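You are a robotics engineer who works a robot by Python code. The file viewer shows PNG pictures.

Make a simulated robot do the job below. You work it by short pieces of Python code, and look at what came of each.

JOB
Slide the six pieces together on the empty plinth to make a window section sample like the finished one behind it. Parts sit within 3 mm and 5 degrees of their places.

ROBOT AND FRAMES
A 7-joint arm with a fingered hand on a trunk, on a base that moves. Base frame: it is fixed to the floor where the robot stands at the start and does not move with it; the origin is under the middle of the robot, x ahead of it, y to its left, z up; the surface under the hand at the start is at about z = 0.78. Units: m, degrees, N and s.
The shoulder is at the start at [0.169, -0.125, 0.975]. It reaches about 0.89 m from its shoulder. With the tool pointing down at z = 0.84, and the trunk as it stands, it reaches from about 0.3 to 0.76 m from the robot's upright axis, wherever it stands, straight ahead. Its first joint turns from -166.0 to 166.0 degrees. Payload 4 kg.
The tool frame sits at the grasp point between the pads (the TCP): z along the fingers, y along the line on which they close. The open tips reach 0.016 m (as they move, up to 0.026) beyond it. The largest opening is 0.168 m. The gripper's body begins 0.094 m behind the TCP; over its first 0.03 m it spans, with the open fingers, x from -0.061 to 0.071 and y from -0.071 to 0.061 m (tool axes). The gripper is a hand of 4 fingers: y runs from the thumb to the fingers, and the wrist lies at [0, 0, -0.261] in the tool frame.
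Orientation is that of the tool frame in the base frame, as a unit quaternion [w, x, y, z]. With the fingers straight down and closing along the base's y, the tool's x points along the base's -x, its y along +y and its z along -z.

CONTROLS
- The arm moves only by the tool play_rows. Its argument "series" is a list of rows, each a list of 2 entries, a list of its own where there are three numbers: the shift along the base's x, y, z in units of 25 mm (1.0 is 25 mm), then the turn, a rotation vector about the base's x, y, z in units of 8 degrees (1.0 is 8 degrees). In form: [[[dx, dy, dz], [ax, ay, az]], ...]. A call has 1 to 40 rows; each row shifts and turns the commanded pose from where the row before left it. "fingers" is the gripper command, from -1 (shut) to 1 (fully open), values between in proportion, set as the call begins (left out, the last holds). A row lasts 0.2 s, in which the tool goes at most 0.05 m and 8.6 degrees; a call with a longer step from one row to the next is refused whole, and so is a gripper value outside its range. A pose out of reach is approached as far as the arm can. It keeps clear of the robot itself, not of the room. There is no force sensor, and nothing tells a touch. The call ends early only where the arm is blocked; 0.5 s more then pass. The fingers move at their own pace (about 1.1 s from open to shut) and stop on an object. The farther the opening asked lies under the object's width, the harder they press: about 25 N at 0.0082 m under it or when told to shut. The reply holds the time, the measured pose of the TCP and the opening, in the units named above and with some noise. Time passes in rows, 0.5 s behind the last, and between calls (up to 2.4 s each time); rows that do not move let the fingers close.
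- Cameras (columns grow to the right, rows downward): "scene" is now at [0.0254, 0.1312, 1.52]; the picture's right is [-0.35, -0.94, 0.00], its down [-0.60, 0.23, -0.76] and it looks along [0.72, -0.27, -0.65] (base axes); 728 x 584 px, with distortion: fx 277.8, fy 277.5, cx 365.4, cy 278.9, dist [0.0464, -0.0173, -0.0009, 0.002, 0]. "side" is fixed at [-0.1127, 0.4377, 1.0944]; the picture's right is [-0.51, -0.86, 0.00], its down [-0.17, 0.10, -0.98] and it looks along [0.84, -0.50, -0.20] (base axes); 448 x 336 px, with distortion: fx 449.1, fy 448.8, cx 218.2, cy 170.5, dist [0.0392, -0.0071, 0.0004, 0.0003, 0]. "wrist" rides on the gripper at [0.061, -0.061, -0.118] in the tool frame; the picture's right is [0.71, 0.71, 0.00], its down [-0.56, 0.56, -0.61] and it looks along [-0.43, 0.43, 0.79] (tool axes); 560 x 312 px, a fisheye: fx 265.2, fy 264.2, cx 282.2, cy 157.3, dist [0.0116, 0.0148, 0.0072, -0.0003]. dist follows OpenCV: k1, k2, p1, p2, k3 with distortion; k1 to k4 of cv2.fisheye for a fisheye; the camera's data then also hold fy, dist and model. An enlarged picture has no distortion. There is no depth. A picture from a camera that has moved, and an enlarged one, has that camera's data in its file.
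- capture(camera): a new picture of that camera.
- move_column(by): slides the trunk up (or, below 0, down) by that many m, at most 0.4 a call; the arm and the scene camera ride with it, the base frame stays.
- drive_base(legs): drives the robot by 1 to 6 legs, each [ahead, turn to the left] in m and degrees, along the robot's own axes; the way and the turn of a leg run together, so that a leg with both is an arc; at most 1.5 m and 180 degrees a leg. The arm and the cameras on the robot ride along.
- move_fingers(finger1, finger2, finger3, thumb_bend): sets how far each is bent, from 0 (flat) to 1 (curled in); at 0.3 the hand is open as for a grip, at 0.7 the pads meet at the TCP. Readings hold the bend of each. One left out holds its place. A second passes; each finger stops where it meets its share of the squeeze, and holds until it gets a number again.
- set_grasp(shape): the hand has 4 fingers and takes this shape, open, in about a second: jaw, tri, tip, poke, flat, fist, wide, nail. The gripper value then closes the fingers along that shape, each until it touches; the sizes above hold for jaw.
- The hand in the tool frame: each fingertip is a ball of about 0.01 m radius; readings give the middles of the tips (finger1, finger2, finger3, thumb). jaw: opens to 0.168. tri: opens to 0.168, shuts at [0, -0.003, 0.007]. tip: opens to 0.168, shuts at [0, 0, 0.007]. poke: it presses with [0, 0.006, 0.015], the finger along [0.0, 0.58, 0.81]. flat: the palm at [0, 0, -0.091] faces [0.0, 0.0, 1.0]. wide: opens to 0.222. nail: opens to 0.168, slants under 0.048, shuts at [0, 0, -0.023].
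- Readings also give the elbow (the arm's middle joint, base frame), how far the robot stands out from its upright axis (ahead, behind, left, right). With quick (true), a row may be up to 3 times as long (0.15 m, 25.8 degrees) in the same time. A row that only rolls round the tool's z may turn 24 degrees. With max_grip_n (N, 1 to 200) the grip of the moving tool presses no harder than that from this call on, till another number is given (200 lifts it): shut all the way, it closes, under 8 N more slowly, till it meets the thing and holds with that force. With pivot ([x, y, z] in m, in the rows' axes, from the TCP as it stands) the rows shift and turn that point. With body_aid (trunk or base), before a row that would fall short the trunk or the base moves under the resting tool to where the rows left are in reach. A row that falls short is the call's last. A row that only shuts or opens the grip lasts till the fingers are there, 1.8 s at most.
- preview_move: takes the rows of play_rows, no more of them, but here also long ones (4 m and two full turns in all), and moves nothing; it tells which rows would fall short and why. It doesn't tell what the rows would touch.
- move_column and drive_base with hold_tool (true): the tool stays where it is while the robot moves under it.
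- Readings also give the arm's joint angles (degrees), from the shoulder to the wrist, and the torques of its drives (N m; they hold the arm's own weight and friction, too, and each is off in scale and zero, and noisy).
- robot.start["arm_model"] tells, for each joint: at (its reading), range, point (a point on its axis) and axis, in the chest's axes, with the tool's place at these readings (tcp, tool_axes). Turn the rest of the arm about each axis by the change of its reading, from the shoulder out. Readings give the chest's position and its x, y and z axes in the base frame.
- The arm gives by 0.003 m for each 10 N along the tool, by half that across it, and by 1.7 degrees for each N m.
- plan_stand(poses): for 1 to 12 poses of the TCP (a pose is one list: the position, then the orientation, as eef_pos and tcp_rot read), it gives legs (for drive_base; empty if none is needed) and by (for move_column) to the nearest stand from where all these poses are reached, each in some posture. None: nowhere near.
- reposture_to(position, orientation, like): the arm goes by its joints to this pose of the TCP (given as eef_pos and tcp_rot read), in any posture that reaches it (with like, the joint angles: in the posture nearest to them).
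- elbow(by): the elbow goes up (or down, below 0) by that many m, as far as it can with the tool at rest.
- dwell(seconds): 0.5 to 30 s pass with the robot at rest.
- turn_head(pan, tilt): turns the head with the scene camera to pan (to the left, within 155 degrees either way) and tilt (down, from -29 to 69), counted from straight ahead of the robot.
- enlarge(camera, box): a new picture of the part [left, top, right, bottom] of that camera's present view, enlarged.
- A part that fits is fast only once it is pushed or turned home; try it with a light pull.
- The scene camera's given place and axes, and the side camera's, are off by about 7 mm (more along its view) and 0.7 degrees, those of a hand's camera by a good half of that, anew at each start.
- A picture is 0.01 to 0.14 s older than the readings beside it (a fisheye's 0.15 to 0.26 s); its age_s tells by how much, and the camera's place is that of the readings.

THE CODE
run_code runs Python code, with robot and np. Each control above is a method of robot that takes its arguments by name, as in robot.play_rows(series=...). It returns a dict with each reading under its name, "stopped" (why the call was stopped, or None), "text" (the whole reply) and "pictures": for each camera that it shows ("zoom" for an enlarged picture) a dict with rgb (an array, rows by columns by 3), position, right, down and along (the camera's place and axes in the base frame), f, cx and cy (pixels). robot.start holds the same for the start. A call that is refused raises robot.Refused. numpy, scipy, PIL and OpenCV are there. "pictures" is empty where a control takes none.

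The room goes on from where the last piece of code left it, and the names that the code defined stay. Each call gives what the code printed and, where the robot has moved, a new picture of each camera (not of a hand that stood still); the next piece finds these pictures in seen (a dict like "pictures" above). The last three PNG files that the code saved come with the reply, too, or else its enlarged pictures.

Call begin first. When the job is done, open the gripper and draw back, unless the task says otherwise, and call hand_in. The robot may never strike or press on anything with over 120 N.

Request:
begin()

```text
The code runs in /workdir/runs/start0.
t: 0.0
eef_pos: [0.4299, -0.0581, 1.0949]
tcp_rot: [0.0, 0.0, 1.0, 0.0]
grip_width: 0.1679
shape: jaw
bend: [0.3, 0.3, 0.3, 0.3]
fingertips: [[0.092, 0.0001, 0.0069], [0.0, 0.0928, 0.0066], [-0.0926, 0.0001, 0.007], [-0.0008, -0.0928, 0.0062]]
joint angles: [48.9, -51.8, -7.7, 97.7, -46.3, 90.0, -40.8]
joint torques: [0.64, -0.03, -7.17, -5.1, -0.01, 0.08, 0.03]
elbow: [0.1712, -0.123, 1.319]
trunk travel left (down, up): [-0.539, 0.051]
robot x, y, heading: [-0.0007, 0.0012, 0.2]
stands out: [0.535, 0.255, 0.267, 0.267]
chest position: [0.0008, -0.0005, 1.0544]
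chest axes: [[1.0, 0.0, 0.0], [0.0, 1.0, 0.0], [0.0, 0.0, 1.0]]
head pan, tilt: [-20.5, 40.2]
at 0 s; pictures: scene, wrist, side
```

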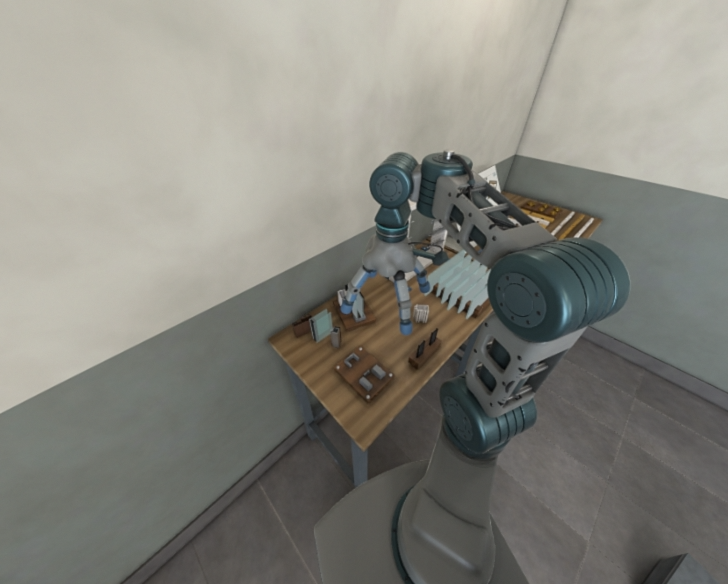

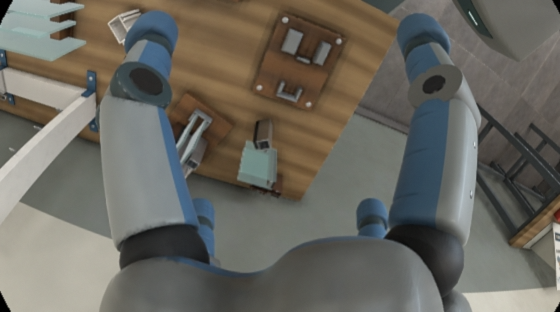

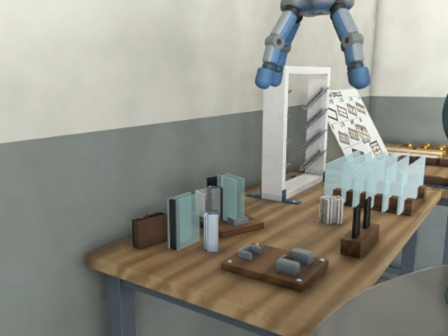

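```python
print(robot.start.keys())
print(robot.start['arm_model'])
from PIL import Image
def save(p,name):
    Image.fromarray(p['rgb']).save(name)
a=robot.enlarge(camera='side',box=[120,160,280,280]); save(a['pictures']['zoom'],'a.png')
print({k:v for k,v in a['pictures']['zoom'].items() if k!='rgb'}, a['pictures']['zoom']['rgb'].shape)
b=robot.enlarge(camera='side',box=[210,180,390,300]); save(b['pictures']['zoom'],'b.png')
c=robot.enlarge(camera='scene',box=[280,270,460,420]); save(c['pictures']['zoom'],'c.png')
```

```text
dict_keys(['stopped', 'text', 't', 'eef_pos', 'tcp_rot', 'grip_width', 'shape', 'bend', 'fingertips', 'joint angles', 'joint torques', 'elbow', 'trunk travel left (down, up)', 'robot x, y, heading', 'stands out', 'chest position', 'chest axes', 'head pan, tilt', 'pictures', 'arm_model'])
{'at': [48.89, -51.78, -7.66, 97.66, -46.26, 90.0, -40.84], 'range': [[-164.0, 164.0], [-135.0, 135.0], [-84.0, 118.0], [2.0, 147.0], [-84.0, 84.0], [-115.0, 115.0], [-172.0, 172.0]], 'point': [[0.06, 0.0, -0.1597], [0.1691, -0.1251, -0.0797], [0.1691, -0.1251, 0.0001], [0.1698, -0.125, 0.2648], [0.3811, -0.1143, 0.3008], [0.43, -0.0577, 0.3008], [0.43, -0.0577, 0.2308]], 'axis': [[0.0, 0.0, -1.0], [0.0, 0.0, -1.0], [-0.0505, 0.9987, 0.0], [-0.0505, 0.9987, 0.0], [0.0001, 0.0, -1.0], [-0.7565, 0.654, -0.0001], [0.0, 0.0, -1.0]], 'slides': [False, False, False, False, False, False, False], 'tcp': [0.43, -0.0577, 0.04], 'tool_axes': [[-1.0, 0.0001, 0.0], [0.0001, 1.0, 0.0], [0.0, 0.0, -1.0]]}
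{'position': array([-0.1127,  0.4377,  1.0944]), 'right': array([-0.5134, -0.8581,  0.    ]), 'down': array([-0.1726,  0.1032, -0.9796]), 'along': array([ 0.8406, -0.5029, -0.2011]), 'f': 1247.4, 'cx': 274.3, 'cy': 29.2, 'age_s': 0.052} (333, 448, 3)
at 0 s; pictures: a.png, b.png, c.png
```

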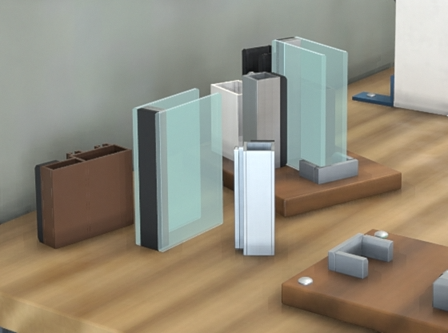

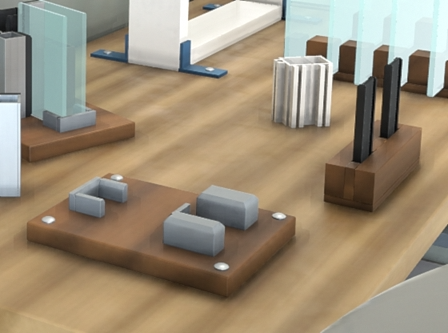

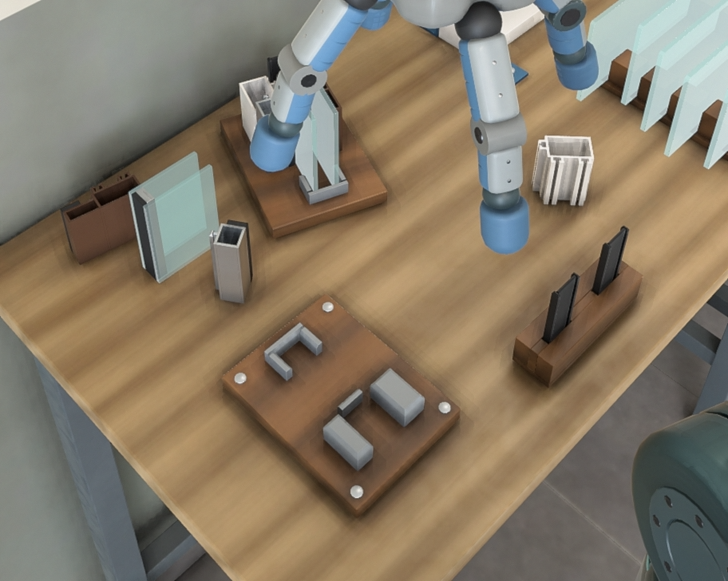

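```python
def zoom(cam,box,name):
    r=robot.enlarge(camera=cam,box=[int(round(v)) for v in box]); p=r['pictures']['zoom']; save(p,name); return p
z1=zoom('wrist',[150,80,300,210],'a.png')
z2=zoom('wrist',[240,5,360,125],'b.png')
z3=zoom('side',[185,168,265,240],'c.png')
for k,p in robot.start['pictures'].items(): print(k,{a:b for a,b in p.items() if a!='rgb'})
print({a:b for a,b in z1.items() if a!='rgb'})
```

```text
scene {'position': array([0.0254, 0.1312, 1.52  ]), 'right': array([-0.3498, -0.9368,  0.    ]), 'down': array([-0.6049,  0.2259, -0.7636]), 'along': array([ 0.7154, -0.2671, -0.6457]), 'f': 277.8, 'cx': 365.4, 'cy': 278.9, 'fy': 277.5, 'dist': array([ 0.0464, -0.0173, -0.0009,  0.002 ,  0.    ]), 'model': 'radial', 'age_s': 0.027}
wrist {'position': array([ 0.3673, -0.1203,  1.2128]), 'right': array([-0.7064,  0.7078, -0.0011]), 'down': array([0.5573, 0.5572, 0.6155]), 'along': array([ 0.4363,  0.4343, -0.7881]), 'f': 265.2, 'cx': 282.2, 'cy': 157.3, 'fy': 264.2, 'dist': array([ 0.0116,  0.0148,  0.0072, -0.0003]), 'model': 'fisheye', 'age_s': 0.217}
side {'position': array([-0.1127,  0.4377,  1.0944]), 'right': array([-0.5134, -0.8581,  0.    ]), 'down': array([-0.1726,  0.1032, -0.9796]), 'along': array([ 0.8406, -0.5029, -0.2011]), 'f': 449.1, 'cx': 218.2, 'cy': 170.5, 'fy': 448.8, 'dist': array([ 0.0392, -0.0071,  0.0004,  0.0003,  0.    ]), 'model': 'radial', 'age_s': 0.052}
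{'position': array([ 0.3673, -0.1203,  1.2128]), 'right': array([-0.7064,  0.7078, -0.0011]), 'down': array([0.5573, 0.5572, 0.6155]), 'along': array([ 0.4363,  0.4343, -0.7881]), 'f': 892.2, 'cx': 498.0, 'cy': 327.9, 'age_s': 0.217}
at 0 s; pictures: a.png, b.png, c.png
```

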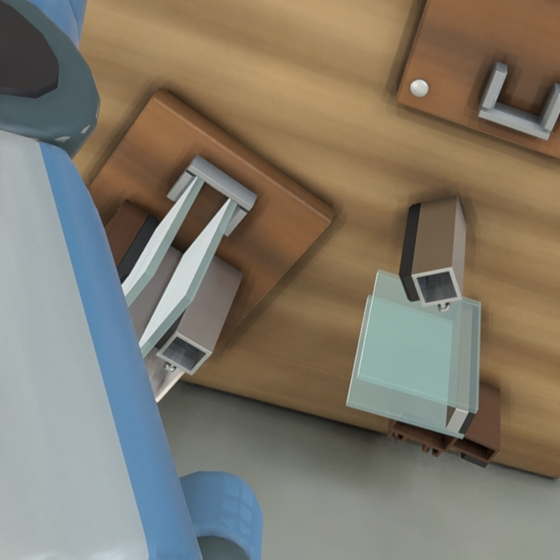

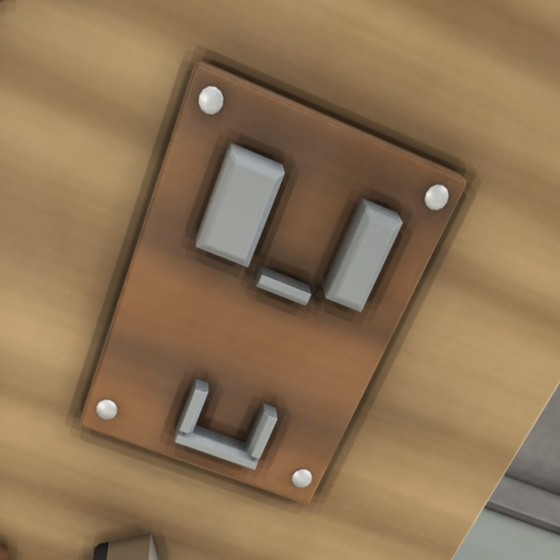

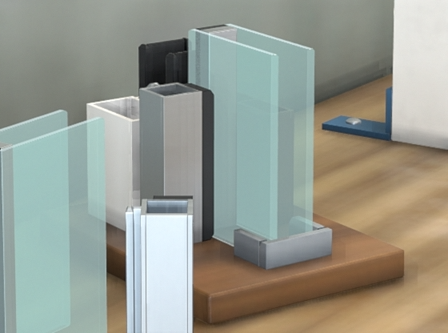

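```python
import cv2, pickle
from scipy.spatial.transform import Rotation as Rot
np.set_printoptions(precision=4,suppress=True,linewidth=150)
def camR(p): return np.stack([p['right'],p['down'],p['along']],1)
def Kof(p): return np.array([[p['f'],0,p['cx']],[0,p.get('fy',p['f']),p['cy']],[0,0,1.]])
def ray(p,u,v):
    m=p.get('model')
    if m=='fisheye':
        xy=cv2.fisheye.undistortPoints(np.array([[[u,v]]],float),Kof(p),np.array(p['dist'],float)).ravel()
    elif m=='radial':
        xy=cv2.undistortPoints(np.array([[[u,v]]],float),Kof(p),np.array(p['dist'],float)).ravel()
    else: xy=np.array([(u-p['cx'])/p['f'],(v-p['cy'])/p['f']])
    d=camR(p)@np.array([xy[0],xy[1],1]); return d/np.linalg.norm(d)
def onz(p,u,v,z):
    d=ray(p,u,v); o=np.array(p['position']); return o+d*(z-o[2])/d[2]
def proj(p,X):
    X=np.atleast_2d(np.array(X,float)); c=(X-p['position'])@camR(p)
    m=p.get('model')
    if m=='fisheye':
        return cv2.fisheye.projectPoints(c[None],np.zeros(3),np.zeros(3),Kof(p),np.array(p['dist'],float))[0].reshape(-1,2)
    if m=='radial':
        return cv2.projectPoints(c,np.zeros(3),np.zeros(3),Kof(p),np.array(p['dist'],float))[0].reshape(-1,2)
    return c[:,:2]/c[:,2:]*p['f']+[p['cx'],p['cy']]
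def tri(obs):
    A=np.zeros((3,3));b=np.zeros(3)
    for p,u,v in obs:
        d=ray(p,u,v);M=np.eye(3)-np.outer(d,d);A+=M;b+=M@p['position']
    X=np.linalg.solve(A,b)
    return X,[np.linalg.norm(np.cross(X-p['position'],ray(p,u,v))) for p,u,v in obs]
cz=c['pictures']['zoom']; bz=b['pictures']['zoom']; az=a['pictures']['zoom']
# screws
print(tri([(cz,240,378),(bz,48,220),(z2,302,478)]))
print(tri([(cz,328,307),(bz,118,178),(z2,107,409)]))
print(tri([(cz,445,407),(bz,279,215),(z2,210,100)]))
print(tri([(cz,357,492),(bz,221,266),(z2,436,197)]))
for n,(u,v) in dict(brown=(105,250),glass=(185,255),bead=(235,295),white=(563,197),holder=(580,350),samp=(310,190)).items(): print(n,onz(cz,u,v,0.78))
print(tri([(cz,230,235),(az,260,146),(z1,436,287)]))
print(tri([(cz,566,146),(bz,305,60)]))
```

```text
(array([0.4825, 0.0548, 0.7957]), [np.float64(0.008138432079315127), np.float64(0.004792415373963776), np.float64(0.0042145976372643485)])
(array([ 0.5187, -0.0282,  0.797 ]), [np.float64(0.00831306557210599), np.float64(0.004353376431851647), np.float64(0.0046071571509485616)])
(array([ 0.4067, -0.0795,  0.7972]), [np.float64(0.008036227372377004), np.float64(0.0033972246709374682), np.float64(0.005128622996693214)])
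(array([0.3696, 0.0033, 0.7957]), [np.float64(0.007651227568071082), np.float64(0.00350066758472252), np.float64(0.004881713545639773)])
brown [0.6504 0.1187 0.78  ]
glass [0.6212 0.0559 0.78  ]
bead [0.5667 0.0273 0.78  ]
white [ 0.566  -0.2778  0.78  ]
holder [ 0.4215 -0.2124  0.78  ]
samp [ 0.6533 -0.0677  0.78  ]
(array([0.5699, 0.034 , 0.8538]), [np.float64(0.008377644785106006), np.float64(0.005527723684890633), np.float64(0.0036582189120543873)])
(array([ 0.5809, -0.2761,  0.835 ]), [np.float64(0.004780311837620084), np.float64(0.004780311837620174)])
at 0 s; pictures: none, as the robot has not moved
```

```python
S=robot.start['pictures']['scene']; SD=robot.start['pictures']['side']; W0=robot.start['pictures']['wrist']
for uv in [(135,583),(305,438)]: print('wall',onz(S,*uv,0))
for uv in [(269,341),(364,447),(505,190),(604,222)]: print('table',onz(S,*uv,0.78))
for uv in [(262,198),(283,201),(327,185),(255,197),(300,202)]: print('frame',onz(SD,*uv,0.78))
z=zoom('scene',[380,150,620,340],'a.png')
z=zoom('side',[310,70,430,190],'b.png')
print(robot.start['text'])
```

```text
wall [0.3893 0.8976 0.    ]
wall [0.6572 0.2195 0.    ]
table [0.6618 0.2281 0.78  ]
table [0.2641 0.0462 0.78  ]
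table [ 1.3642 -1.331   0.78  ]
table [ 0.8404 -1.5063  0.78  ]
frame [ 0.8266 -0.261   0.78  ]
frame [ 0.7743 -0.2903  0.78  ]
frame [ 0.8481 -0.5176  0.78  ]
frame [ 0.8446 -0.2509  0.78  ]
frame [ 0.7442 -0.3219  0.78  ]
t: 0.0
eef_pos: [0.4299, -0.0581, 1.0949]
tcp_rot: [0.0, 0.0, 1.0, 0.0]
grip_width: 0.1679
shape: jaw
bend: [0.3, 0.3, 0.3, 0.3]
fingertips: [[0.092, 0.0001, 0.0069], [0.0, 0.0928, 0.0066], [-0.0926, 0.0001, 0.007], [-0.0008, -0.0928, 0.0062]]
joint angles: [48.9, -51.8, -7.7, 97.7, -46.3, 90.0, -40.8]
joint torques: [0.64, -0.03, -7.17, -5.1, -0.01, 0.08, 0.03]
elbow: [0.1712, -0.123, 1.319]
trunk travel left (down, up): [-0.539, 0.051]
robot x, y, heading: [-0.0007, 0.0012, 0.2]
stands out: [0.535, 0.255, 0.267, 0.267]
chest position: [0.0008, -0.0005, 1.0544]
chest axes: [[1.0, 0.0, 0.0], [0.0, 1.0, 0.0], [0.0, 0.0, 1.0]]
head pan, tilt: [-20.5, 40.2]
at 0 s; pictures: a.png, b.png
```

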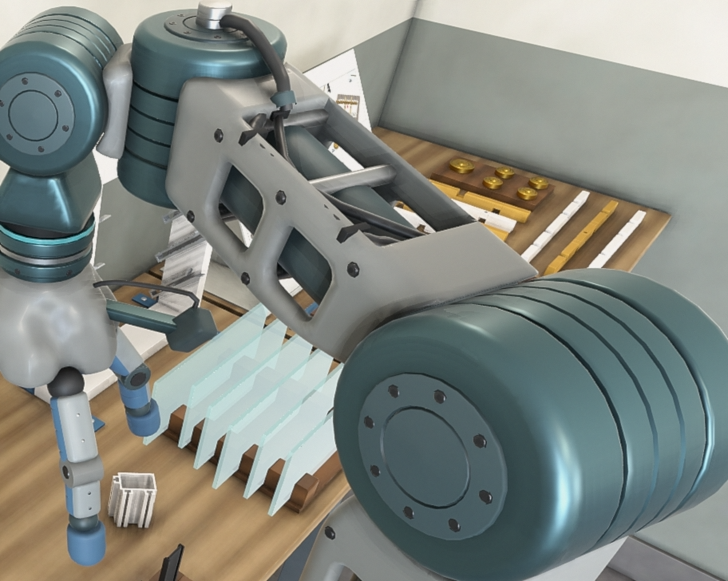

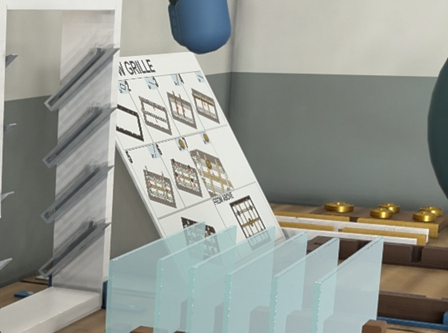

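```python
def q2R(q): return Rot.from_quat([q[1],q[2],q[3],q[0]]).as_matrix()
def R2q(R):
    q=Rot.from_matrix(R).as_quat(); return [q[3],q[0],q[1],q[2]]
R0=np.diag([-1.,1,-1])
def Rz(d): return Rot.from_euler('z',d,degrees=True).as_matrix()
def Rax(ax,d):
    ax=np.array(ax,float); return Rot.from_rotvec(ax/np.linalg.norm(ax)*np.radians(d)).as_matrix()
class St: pass
st=St(); st.r=robot.start; st.p=np.array([0.43,-0.0577,1.0944]); st.R=R0.copy()
def upd(r):
    st.r=r; return r
def show(r=None):
    r=r or st.r
    R=q2R(r['tcp_rot'])
    print('t',r['t'],'pos',np.array(r['eef_pos']),'err mm',(np.array(r['eef_pos'])-st.p)*1000,'rot err',np.degrees(Rot.from_matrix(R@st.R.T).as_rotvec()).round(2),'w',r['grip_width'],'stopped',r['stopped'])
    print('  J',r['joint angles'],'tq',r['joint torques'],'chest',r['chest position'])
def rows_to(p,R,step=0.025,astep=6,p0=None,Ra=None,n=None):
    p0=st.p if p0 is None else p0; Ra=st.R if Ra is None else Ra
    d=np.array(p,float)-p0; rv=np.degrees(Rot.from_matrix(R@Ra.T).as_rotvec())
    n=n or max(1,int(np.ceil(max(np.linalg.norm(d)/step,np.linalg.norm(rv)/astep)-1e-9)))
    return [[list(d/n/0.025),list(rv/n/8)] for i in range(n)]
def goto(p=None,R=None,step=0.025,astep=6,pad=0,quiet=False,**kw):
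    p=st.p.copy() if p is None else np.array(p,float); R=st.R if R is None else R
    rows=rows_to(p,R,step,astep)+[[[0,0,0],[0,0,0]]]*pad
    while rows:
        r=upd(robot.play_rows(series=rows[:40],**kw)); rows=rows[40:]
        if r['stopped']:
            print('STOPPED',r['text']); st.p=np.array(r['eef_pos']); st.R=q2R(r['tcp_rot']); return r
    st.p=p; st.R=R
    if not quiet: show(r)
    return r
def prev(p,R):
    rows=rows_to(p,R,0.04,8)[:40]
    print(robot.preview_move(series=rows)['text'])
TH=24.5
U=np.array([np.cos(np.radians(TH)),np.sin(np.radians(TH)),0]); V=np.array([-U[1],U[0],0])
CAMT=np.array([0.061,-0.061,-0.118])
r=goto([0.58,-0.10,0.98],R0)
print(r['text'])
print(r['pictures'].keys())
```

```text
t 2.3 pos [ 0.5797 -0.1005  0.9785] err mm [-0.3 -0.5 -1.5] rot err [0.   0.11 0.  ] w 0.1679 stopped None
  J [71.7, -70.7, 47.8, 42.3, -60.4, 90.0, -30.6] tq [0.66, -0.4, -18.71, -5.04, -0.11, 0.16, 0.06] chest [0.0006, -0.0006, 1.0549]
t: 2.3
eef_pos: [0.5797, -0.1005, 0.9785]
tcp_rot: [-0.001, 0.0, 1.0, 0.0]
grip_width: 0.1679
shape: jaw
bend: [0.3, 0.3, 0.3, 0.3]
fingertips: [[0.092, 0.0001, 0.0069], [0.0, 0.0928, 0.0066], [-0.0926, 0.0001, 0.007], [-0.0008, -0.0928, 0.0062]]
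joint angles: [71.7, -70.7, 47.8, 42.3, -60.4, 90.0, -30.6]
joint torques: [0.66, -0.4, -18.71, -5.04, -0.11, 0.16, 0.06]
elbow: [0.3279, -0.1602, 1.2047]
joints allow a turn about the tool's z of: [330.0, -160.0]
trunk travel left (down, up): [-0.539, 0.051]
robot x, y, heading: [-0.0007, 0.0012, 0.2]
stands out: [0.684, 0.255, 0.267, 0.267]
chest position: [0.0006, -0.0006, 1.0549]
chest axes: [[1.0, 0.0, 0.0002], [0.0, 1.0, 0.0001], [-0.0002, -0.0001, 1.0]]
head pan, tilt: [-20.5, 40.2]
dict_keys([])
at 2 s; pictures: scene, wrist, side
```

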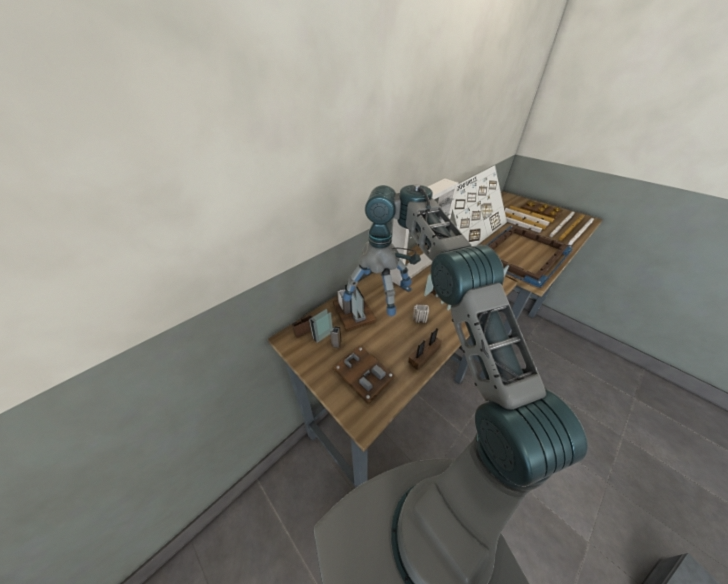

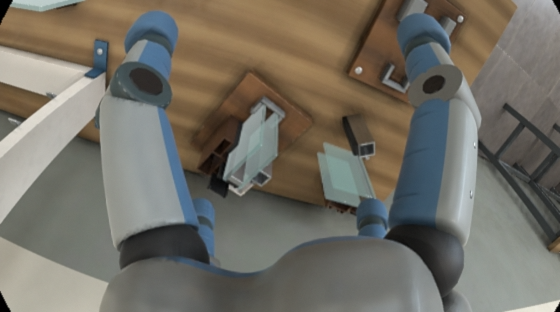

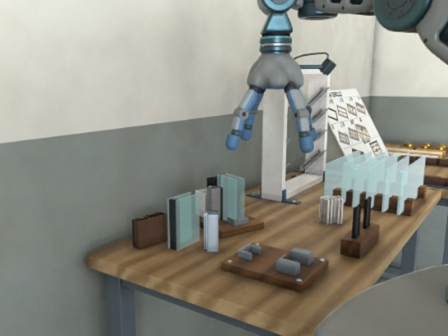

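```python
PIC={}
def wz(box,name,key=None):
    p=zoom('wrist',box,name+'.png'); p['pose']=(np.array(st.r['eef_pos']),q2R(st.r['tcp_rot'])); p['cmd']=(st.p.copy(),st.R.copy()); PIC[key or name]=p; return p
wz([185,65,325,205],'w1a'); wz([190,130,280,210],'w1b'); wz([300,105,410,215],'w1c')
```

```text
at 2 s; pictures: w1a.png, w1b.png, w1c.png
```

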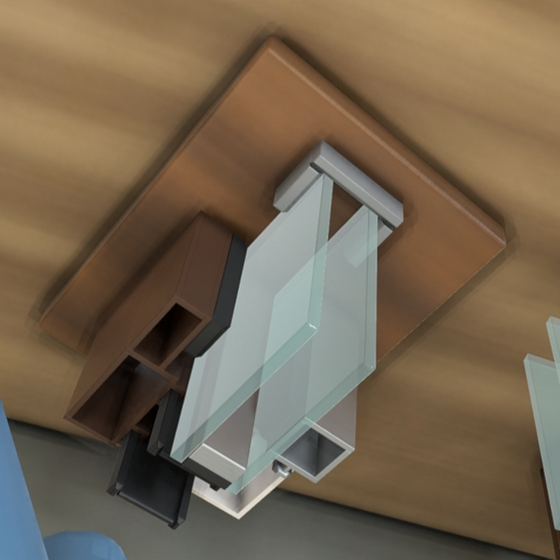

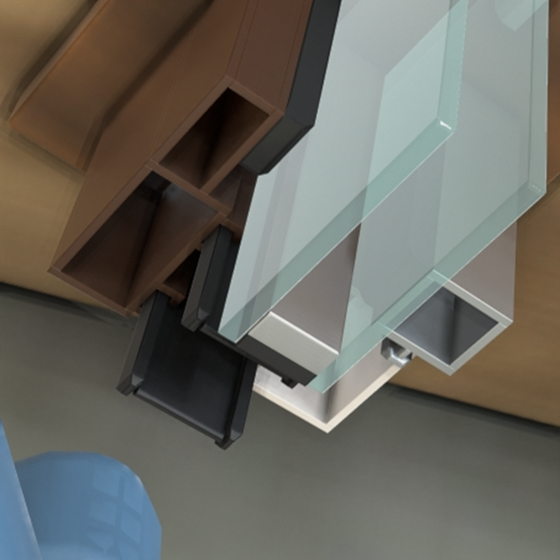

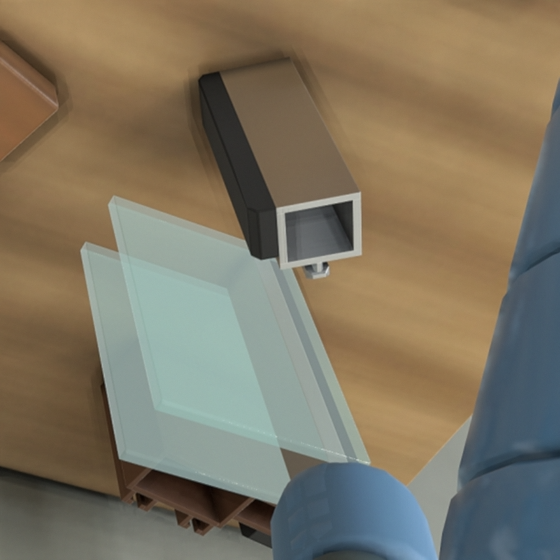

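```python
def Rlook(psi,al): return Rz(psi)@R0@Rax((1,1,0),al)
def campose(c,psi,al):
    R=Rlook(psi,al); return np.array(c)-R@CAMT,R
p,R=campose([0.675,-0.06,1.07],135,25)
print(p, [ (p+R@np.array(t)).round(3) for t in st.r['fingertips']])
prev(p,R)
```

```text
[ 0.6467 -0.06    0.9266] [array([ 0.708, -0.125,  0.948]), array([ 0.59 , -0.126,  0.893]), array([0.59 , 0.005, 0.893]), array([0.708, 0.006, 0.948])]
would fall short: row 12, 13, 14, 15, 16, 17, 18 (row 12: joint 4, 5 at its end (1 is at the shoulder); short by 0.006 m and 7.0 degrees; another posture of the arm reaches the last pose; with body_aid the robot looks for a place from which the rows are in reach)
fingertips at the last pose, as now bent (base frame): [[0.709, -0.126, 0.948], [0.59, -0.126, 0.892], [0.59, 0.005, 0.892], [0.709, 0.005, 0.948]]
at 2 s; pictures: scene, wrist, side
```

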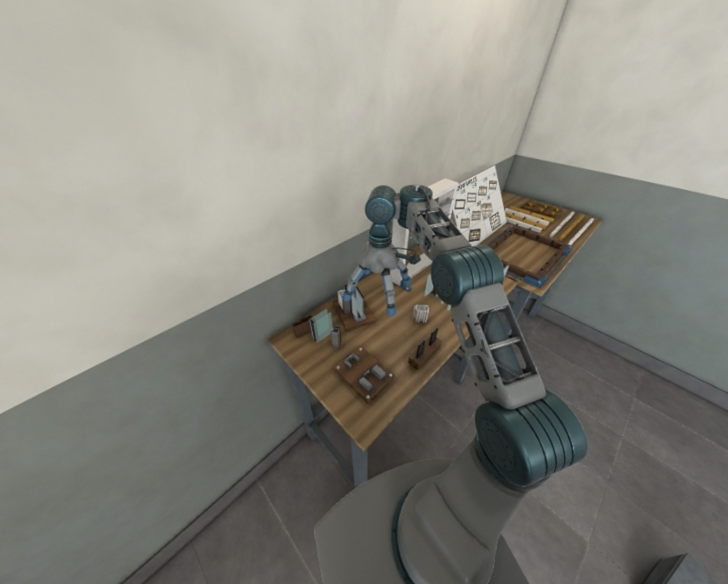

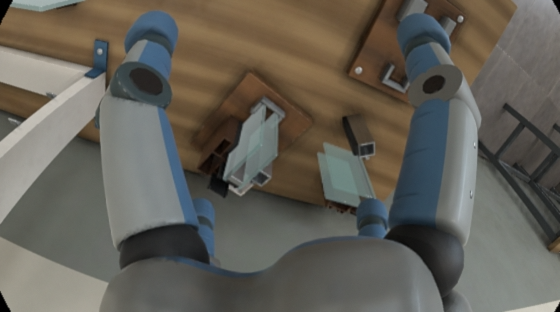

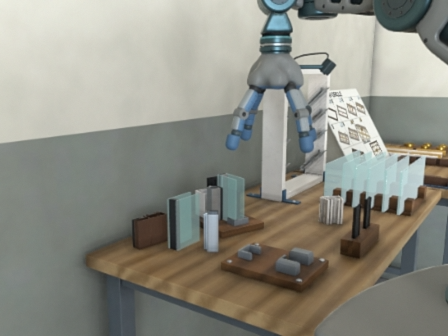

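```python
AM=robot.start['arm_model']
def FK(q,chest=None):
    Rr=np.eye(3); t=np.zeros(3)
    for i in range(7):
        a=np.array(AM['axis'][i]); pt=np.array(AM['point'][i]); Ri=Rax(a,q[i]-AM['at'][i])
        t=t+Rr@(pt-Ri@pt); Rr=Rr@Ri
    chest=np.array(st.r['chest position']) if chest is None else chest
    return Rr@np.array(AM['tcp'])+t+chest, Rr@np.array(AM['tool_axes']).T
print(FK(st.r['joint angles']))
for psi,al in [(135,15),(135,10),(90,20),(60,20),(0,20),(45,25),(-45,20),(-90,20)]:
    p,R=campose([0.675,-0.06,1.10],psi,al); print(psi,al,p); prev(p,R)
```

```text
(array([ 0.5803, -0.1012,  0.9793]), array([[-1.    , -0.0001, -0.0017],
       [-0.0001,  1.    ,  0.    ],
       [ 0.0017,  0.    , -1.    ]]))
135 15 [ 0.6222 -0.06    0.9637]
every row is in reach
fingertips at the last pose, as now bent (base frame): [[0.688, -0.125, 0.973], [0.561, -0.125, 0.939], [0.56, 0.006, 0.939], [0.687, 0.007, 0.973]]
135 10 [ 0.6105 -0.06    0.9688]
every row is in reach
fingertips at the last pose, as now bent (base frame): [[0.676, -0.125, 0.973], [0.547, -0.125, 0.95], [0.547, 0.006, 0.95], [0.676, 0.007, 0.973]]
90 20 [ 0.6462 -0.0312  0.9596]
every row is in reach
fingertips at the last pose, as now bent (base frame): [[0.645, -0.124, 0.976], [0.557, -0.036, 0.931], [0.65, 0.057, 0.931], [0.738, -0.031, 0.976]]
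60 20 [ 0.6645 -0.0207  0.9596]
every row is in reach
fingertips at the last pose, as now bent (base frame): [[0.618, -0.1, 0.976], [0.586, 0.019, 0.931], [0.713, 0.053, 0.931], [0.745, -0.066, 0.976]]
0 20 [ 0.7038 -0.0312  0.9596]
would fall short: row 4 (row 4: joint 6 at its end (1 is at the shoulder); short by 0.017 m and 2.0 degrees; no clear posture reaches the last pose from here; it does with the base 0.1 m ahead and 0.0 to the left; it does with the tool turned by [11.0, -11.0, 0.0] degrees about the base axes; with body_aid the robot looks for a place from which the rows are in reach)
fingertips at the last pose, as now bent (base frame): [[0.611, -0.03, 0.976], [0.699, 0.057, 0.931], [0.792, -0.036, 0.931], [0.704, -0.123, 0.976]]
45 25 [ 0.675  -0.0317  0.9566]
every row is in reach
fingertips at the last pose, as now bent (base frame): [[0.609, -0.094, 0.978], [0.609, 0.025, 0.923], [0.741, 0.025, 0.923], [0.741, -0.094, 0.978]]
-45 20 [ 0.7157 -0.06    0.9596]
would fall short: row 6, 7 (row 6: joint 6 at its end (1 is at the shoulder); short by 0.014 m and 5.0 degrees; no clear posture reaches the last pose from here; it does with the base 0.1 m ahead and 0.0 to the left; it does with the tool turned by [0.0, -15.0, 0.0] degrees about the base axes; with body_aid the robot looks for a place from which the rows are in reach)
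fingertips at the last pose, as now bent (base frame): [[0.651, 0.006, 0.976], [0.775, 0.006, 0.931], [0.775, -0.126, 0.931], [0.651, -0.126, 0.976]]
-90 20 [ 0.7038 -0.0888  0.9596]
would fall short: row 10, 11, 12 (row 10: joint 6 at its end (1 is at the shoulder); short by 0.004 m and 2.0 degrees; no clear posture reaches the last pose from here; it does with the base 0.1 m ahead and 0.0 to the left; it does with the tool turned by [0.0, -15.0, -4.0] degrees about the base axes; with body_aid the robot looks for a place from which the rows are in reach)
fingertips at the last pose, as now bent (base frame): [[0.704, 0.003, 0.976], [0.792, -0.085, 0.931], [0.699, -0.178, 0.931], [0.611, -0.09, 0.976]]
at 2 s; pictures: scene, wrist, side
```

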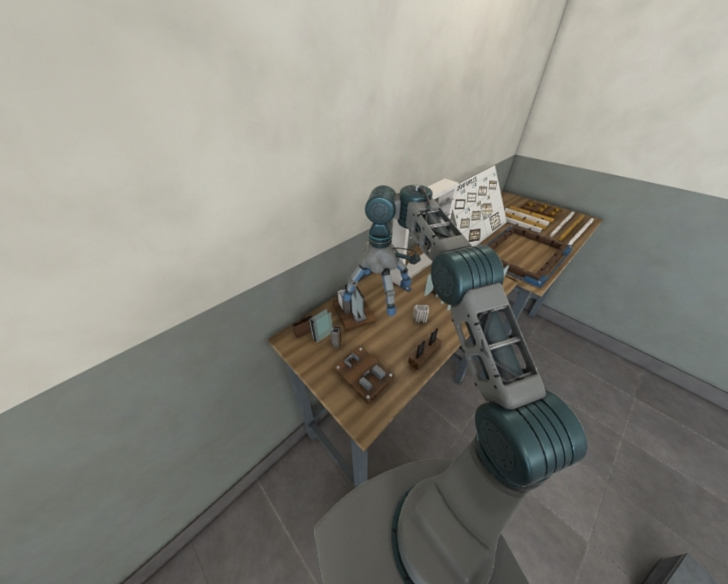

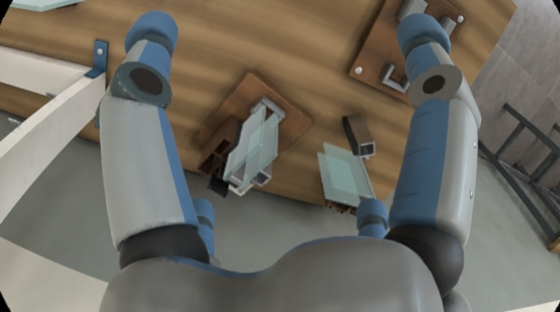

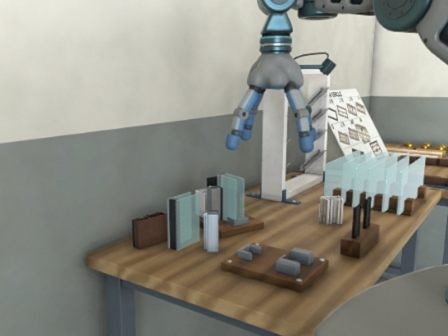

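```python
print(onz(PIC['w1a'],200,440,0.875))
p,R=campose([0.69,-0.06,1.10],125,17)
print(p,[(np.dot(p+R@np.array(t),U).round(3),(p+R@np.array(t))[2].round(3)) for t in st.r['fingertips']])
prev(p,R)
goto(p,R)
cp=robot.capture(camera='wrist')['pictures']['wrist']
uv=proj(cp,[0.69,-0.06,0.86])[0]; print(uv)
wz([uv[0]-70,max(0,uv[1]-70),uv[0]+70,max(0,uv[1]-70)+140],'w2a')
```

```text
[ 0.6987 -0.063   0.875 ]
[ 0.6427 -0.0517  0.9619] [(np.float64(0.579), np.float64(0.974)), (np.float64(0.476), np.float64(0.936)), (np.float64(0.551), np.float64(0.936)), (np.float64(0.654), np.float64(0.975))]
every row is in reach
fingertips at the last pose, as now bent (base frame): [[0.694, -0.128, 0.975], [0.571, -0.106, 0.937], [0.594, 0.023, 0.937], [0.717, 0.001, 0.975]]
t 6.9 pos [ 0.6429 -0.0514  0.962 ] err mm [0.1685 0.2653 0.066 ] rot err [ 0.06 -0.03 -0.04] w 0.1679 stopped None
  J [70.8, -76.5, 68.2, 4.4, -78.7, 94.6, -131.2] tq [0.93, -0.65, -20.39, -4.86, 0.34, -0.09, 0.1] chest [-0.0006, -0.0001, 1.0432]
[280.3425  59.5392]
at 7 s; pictures: scene, wrist, side, w2a.png
```

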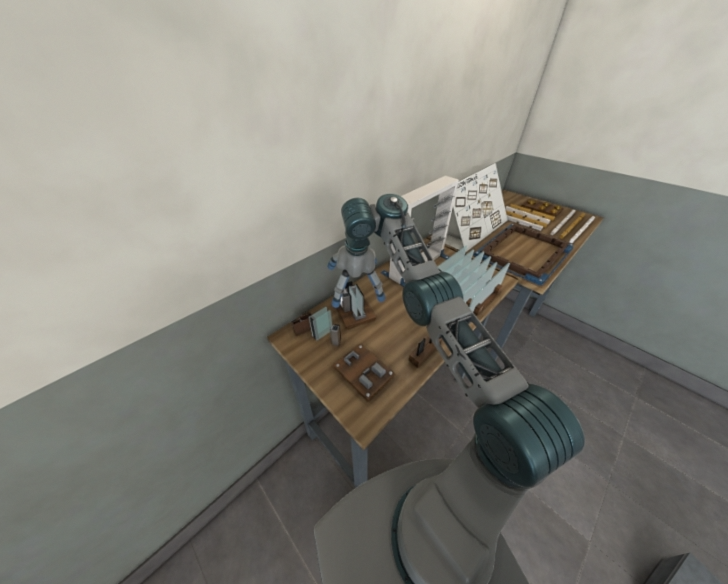

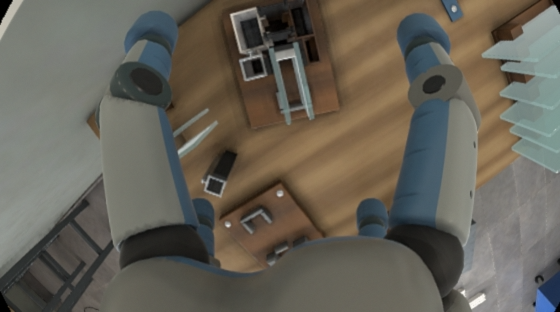

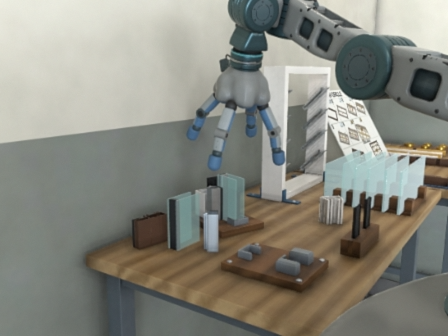

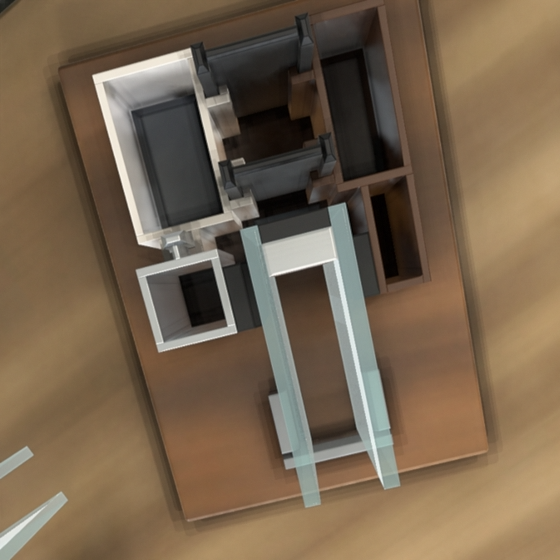

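```python
def big(p,name,s=2,gamma=0.7):
    im=(255*(p['rgb']/255.)**gamma).astype(np.uint8)
    im=cv2.resize(im,None,fx=s,fy=s,interpolation=cv2.INTER_CUBIC); Image.fromarray(im).save(name+'.png')
for n,bx in dict(w2b=[228,0,322,94],w2c=[245,5,305,65],w2d=[230,40,285,95]).items():
    p=wz(bx,n); big(p,n)
```

```text
at 7 s; pictures: w2b.png, w2c.png, w2d.png
```

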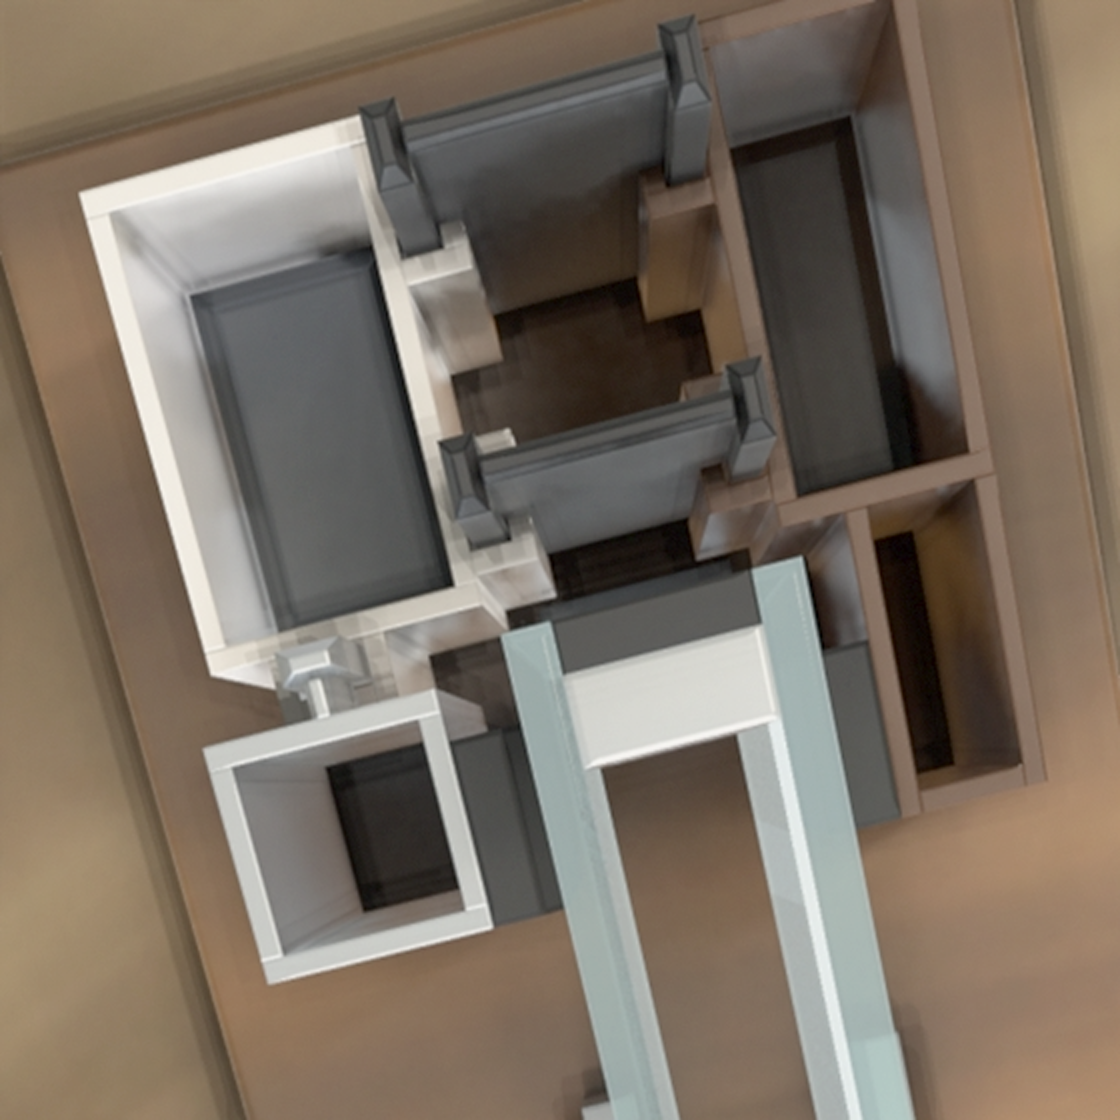

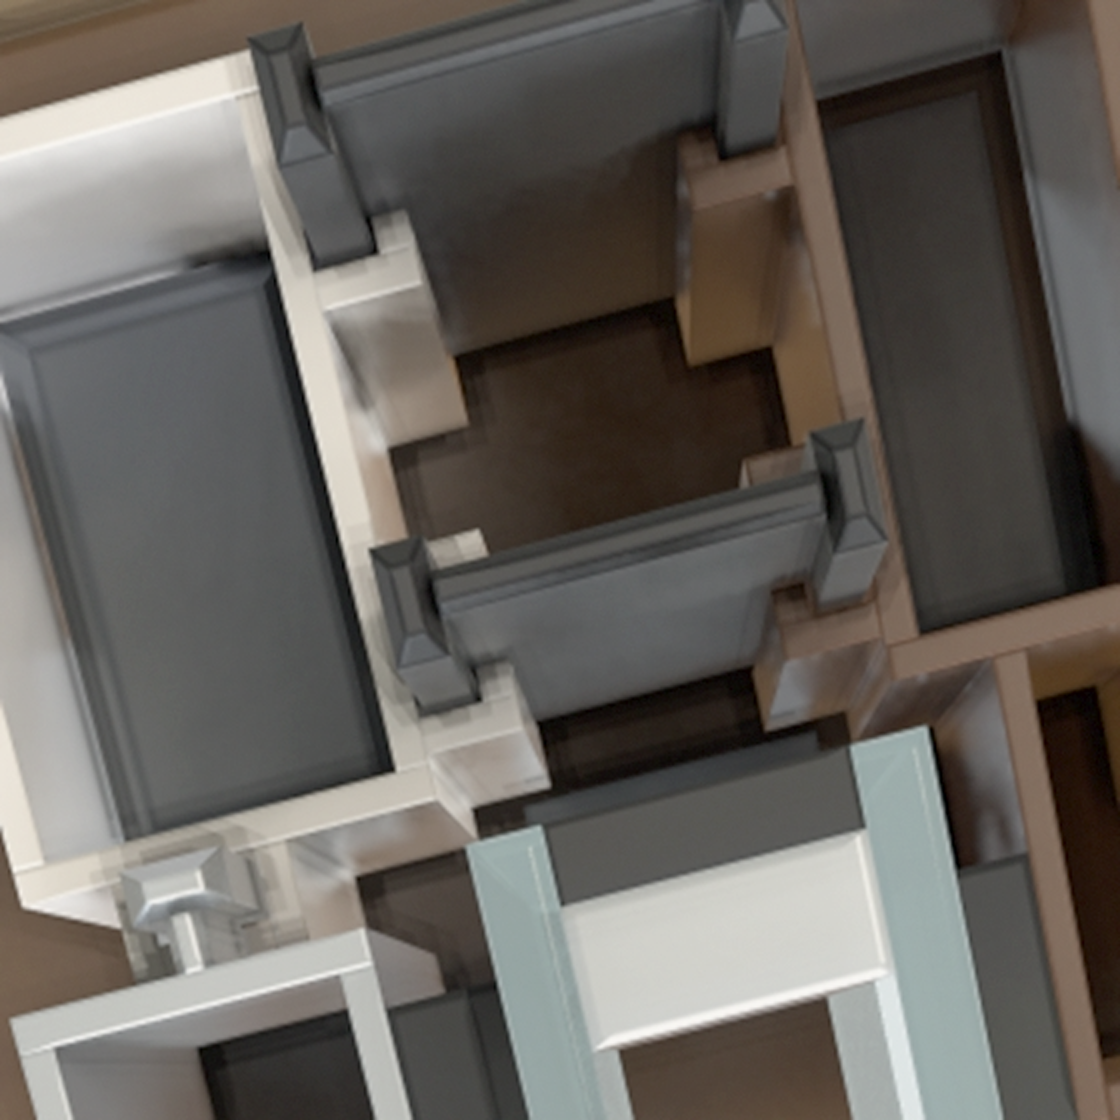

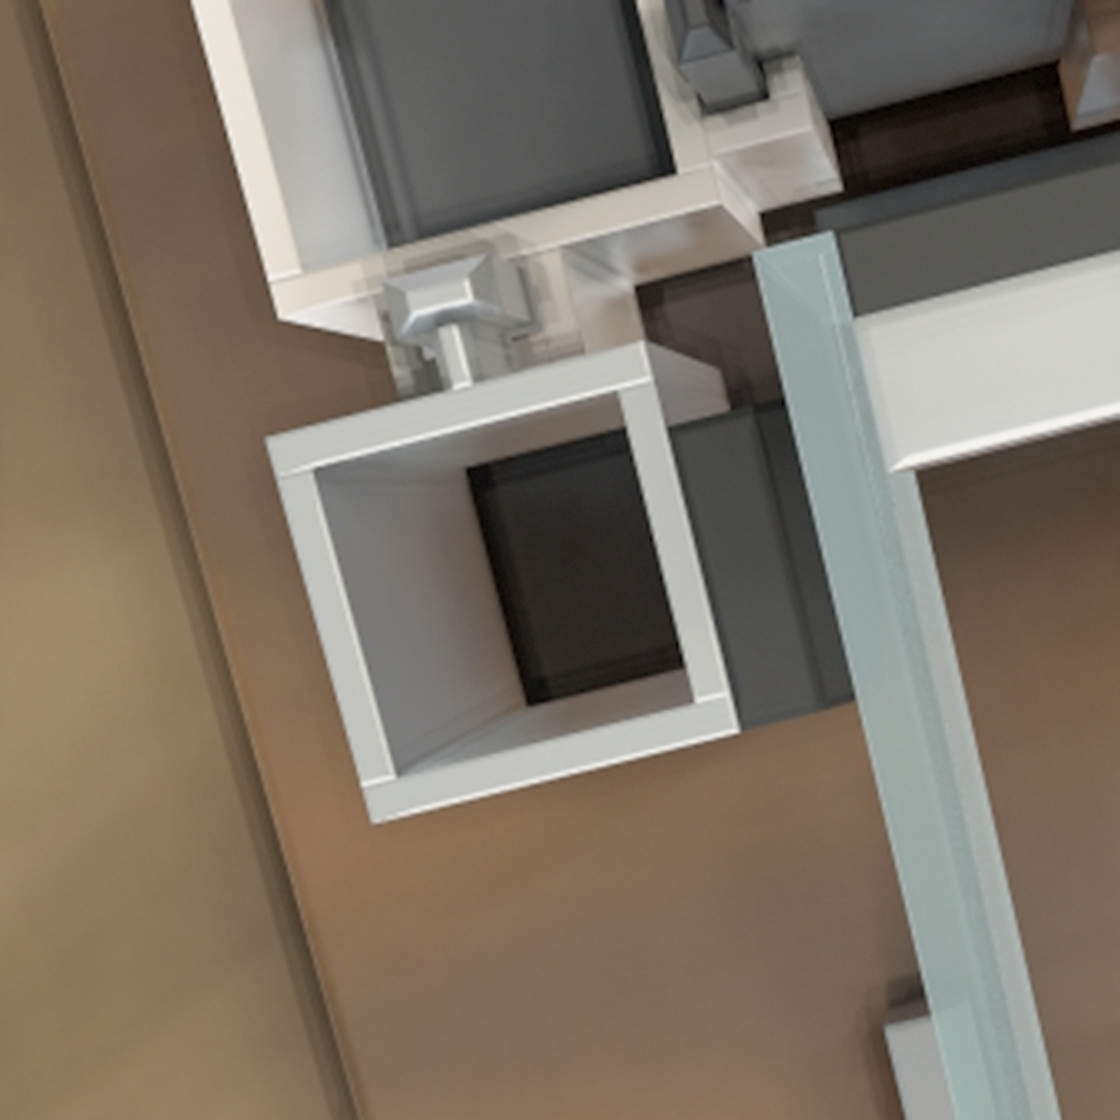

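```python
def wat(X,half,name,key=None):
    cp=robot.capture(camera='wrist')['pictures']['wrist']
    u,v=proj(cp,X)[0]
    l=min(max(0,u-half),560-2*half); t=min(max(0,v-half),312-2*half)
    return wz([l,t,l+2*half,t+2*half],name,key)
def aim(X,dist,psi,al,off=0):
    # camera at dist from X, X seen 'off' degrees above the picture centre
    R=Rlook(psi,al); al_t=np.array([-0.4355,0.4355,0.788]); dn=np.array([-0.557,0.557,-0.616])
    d=R@(al_t*np.cos(np.radians(off))-dn*np.sin(np.radians(off)))
    c=np.array(X)-d*dist
    return c-R@CAMT,R
def tipz(p,R): return min((p+R@np.array(t))[2] for t in st.r['fingertips'])
PC=np.array([0.444,-0.012,0.795])
goto([0.55,-0.04,0.99],Rlook(110,0))
for i,(psi,al,off,dist) in enumerate([(110,10,15,0.29),(70,20,15,0.29)]):
    p,R=aim(PC,dist,psi,al,off); print(p,tipz(p,R))
    r=goto(p,R,pad=2)
    if r['stopped']: break
    wat(PC,85,'c%d'%i)
```

```text
t 8.3 pos [ 0.5511 -0.0395  0.9892] err mm [ 1.1  0.5 -0.8] rot err [ 0.09 -0.07 -0.21] w 0.1679 stopped None
  J [74.1, -80.6, 45.1, 44.9, -64.1, 89.9, -129.2] tq [0.42, 0.28, -18.96, -5.06, -0.14, 0.02, -0.03] chest [0.0013, 0.001, 1.0539]
[ 0.4448 -0.0124  0.9464] 0.9281408099228857
t 10.2 pos [ 0.448  -0.0129  0.9463] err mm [ 3.229  -0.5405 -0.1169] rot err [-0.09  0.46 -0.24] w 0.1679 stopped None
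  J [128.3, -136.2, 64.1, 17.2, -81.5, 95.6, -110.8] tq [0.24, 0.3, -20.87, -4.53, 0.26, 0.1, 0.0] chest [-0.0005, -0.0005, 1.0517]
[0.4332 0.0111 0.9443] 0.9152673996680727
t 10.4 pos [ 0.448  -0.0129  0.9463] err mm [ 14.7579 -23.9705   2.0357] rot err [ 7.31  7.67 39.62] w 0.1679 stopped None
  J [128.3, -136.2, 64.1, 17.2, -81.5, 95.5, -110.8] tq [0.41, 0.03, -20.61, -4.64, 0.21, 0.11, 0.02] chest [-0.0004, -0.0006, 1.0517]
at 10 s; pictures: scene, wrist, side, c0.png, c1.png
```

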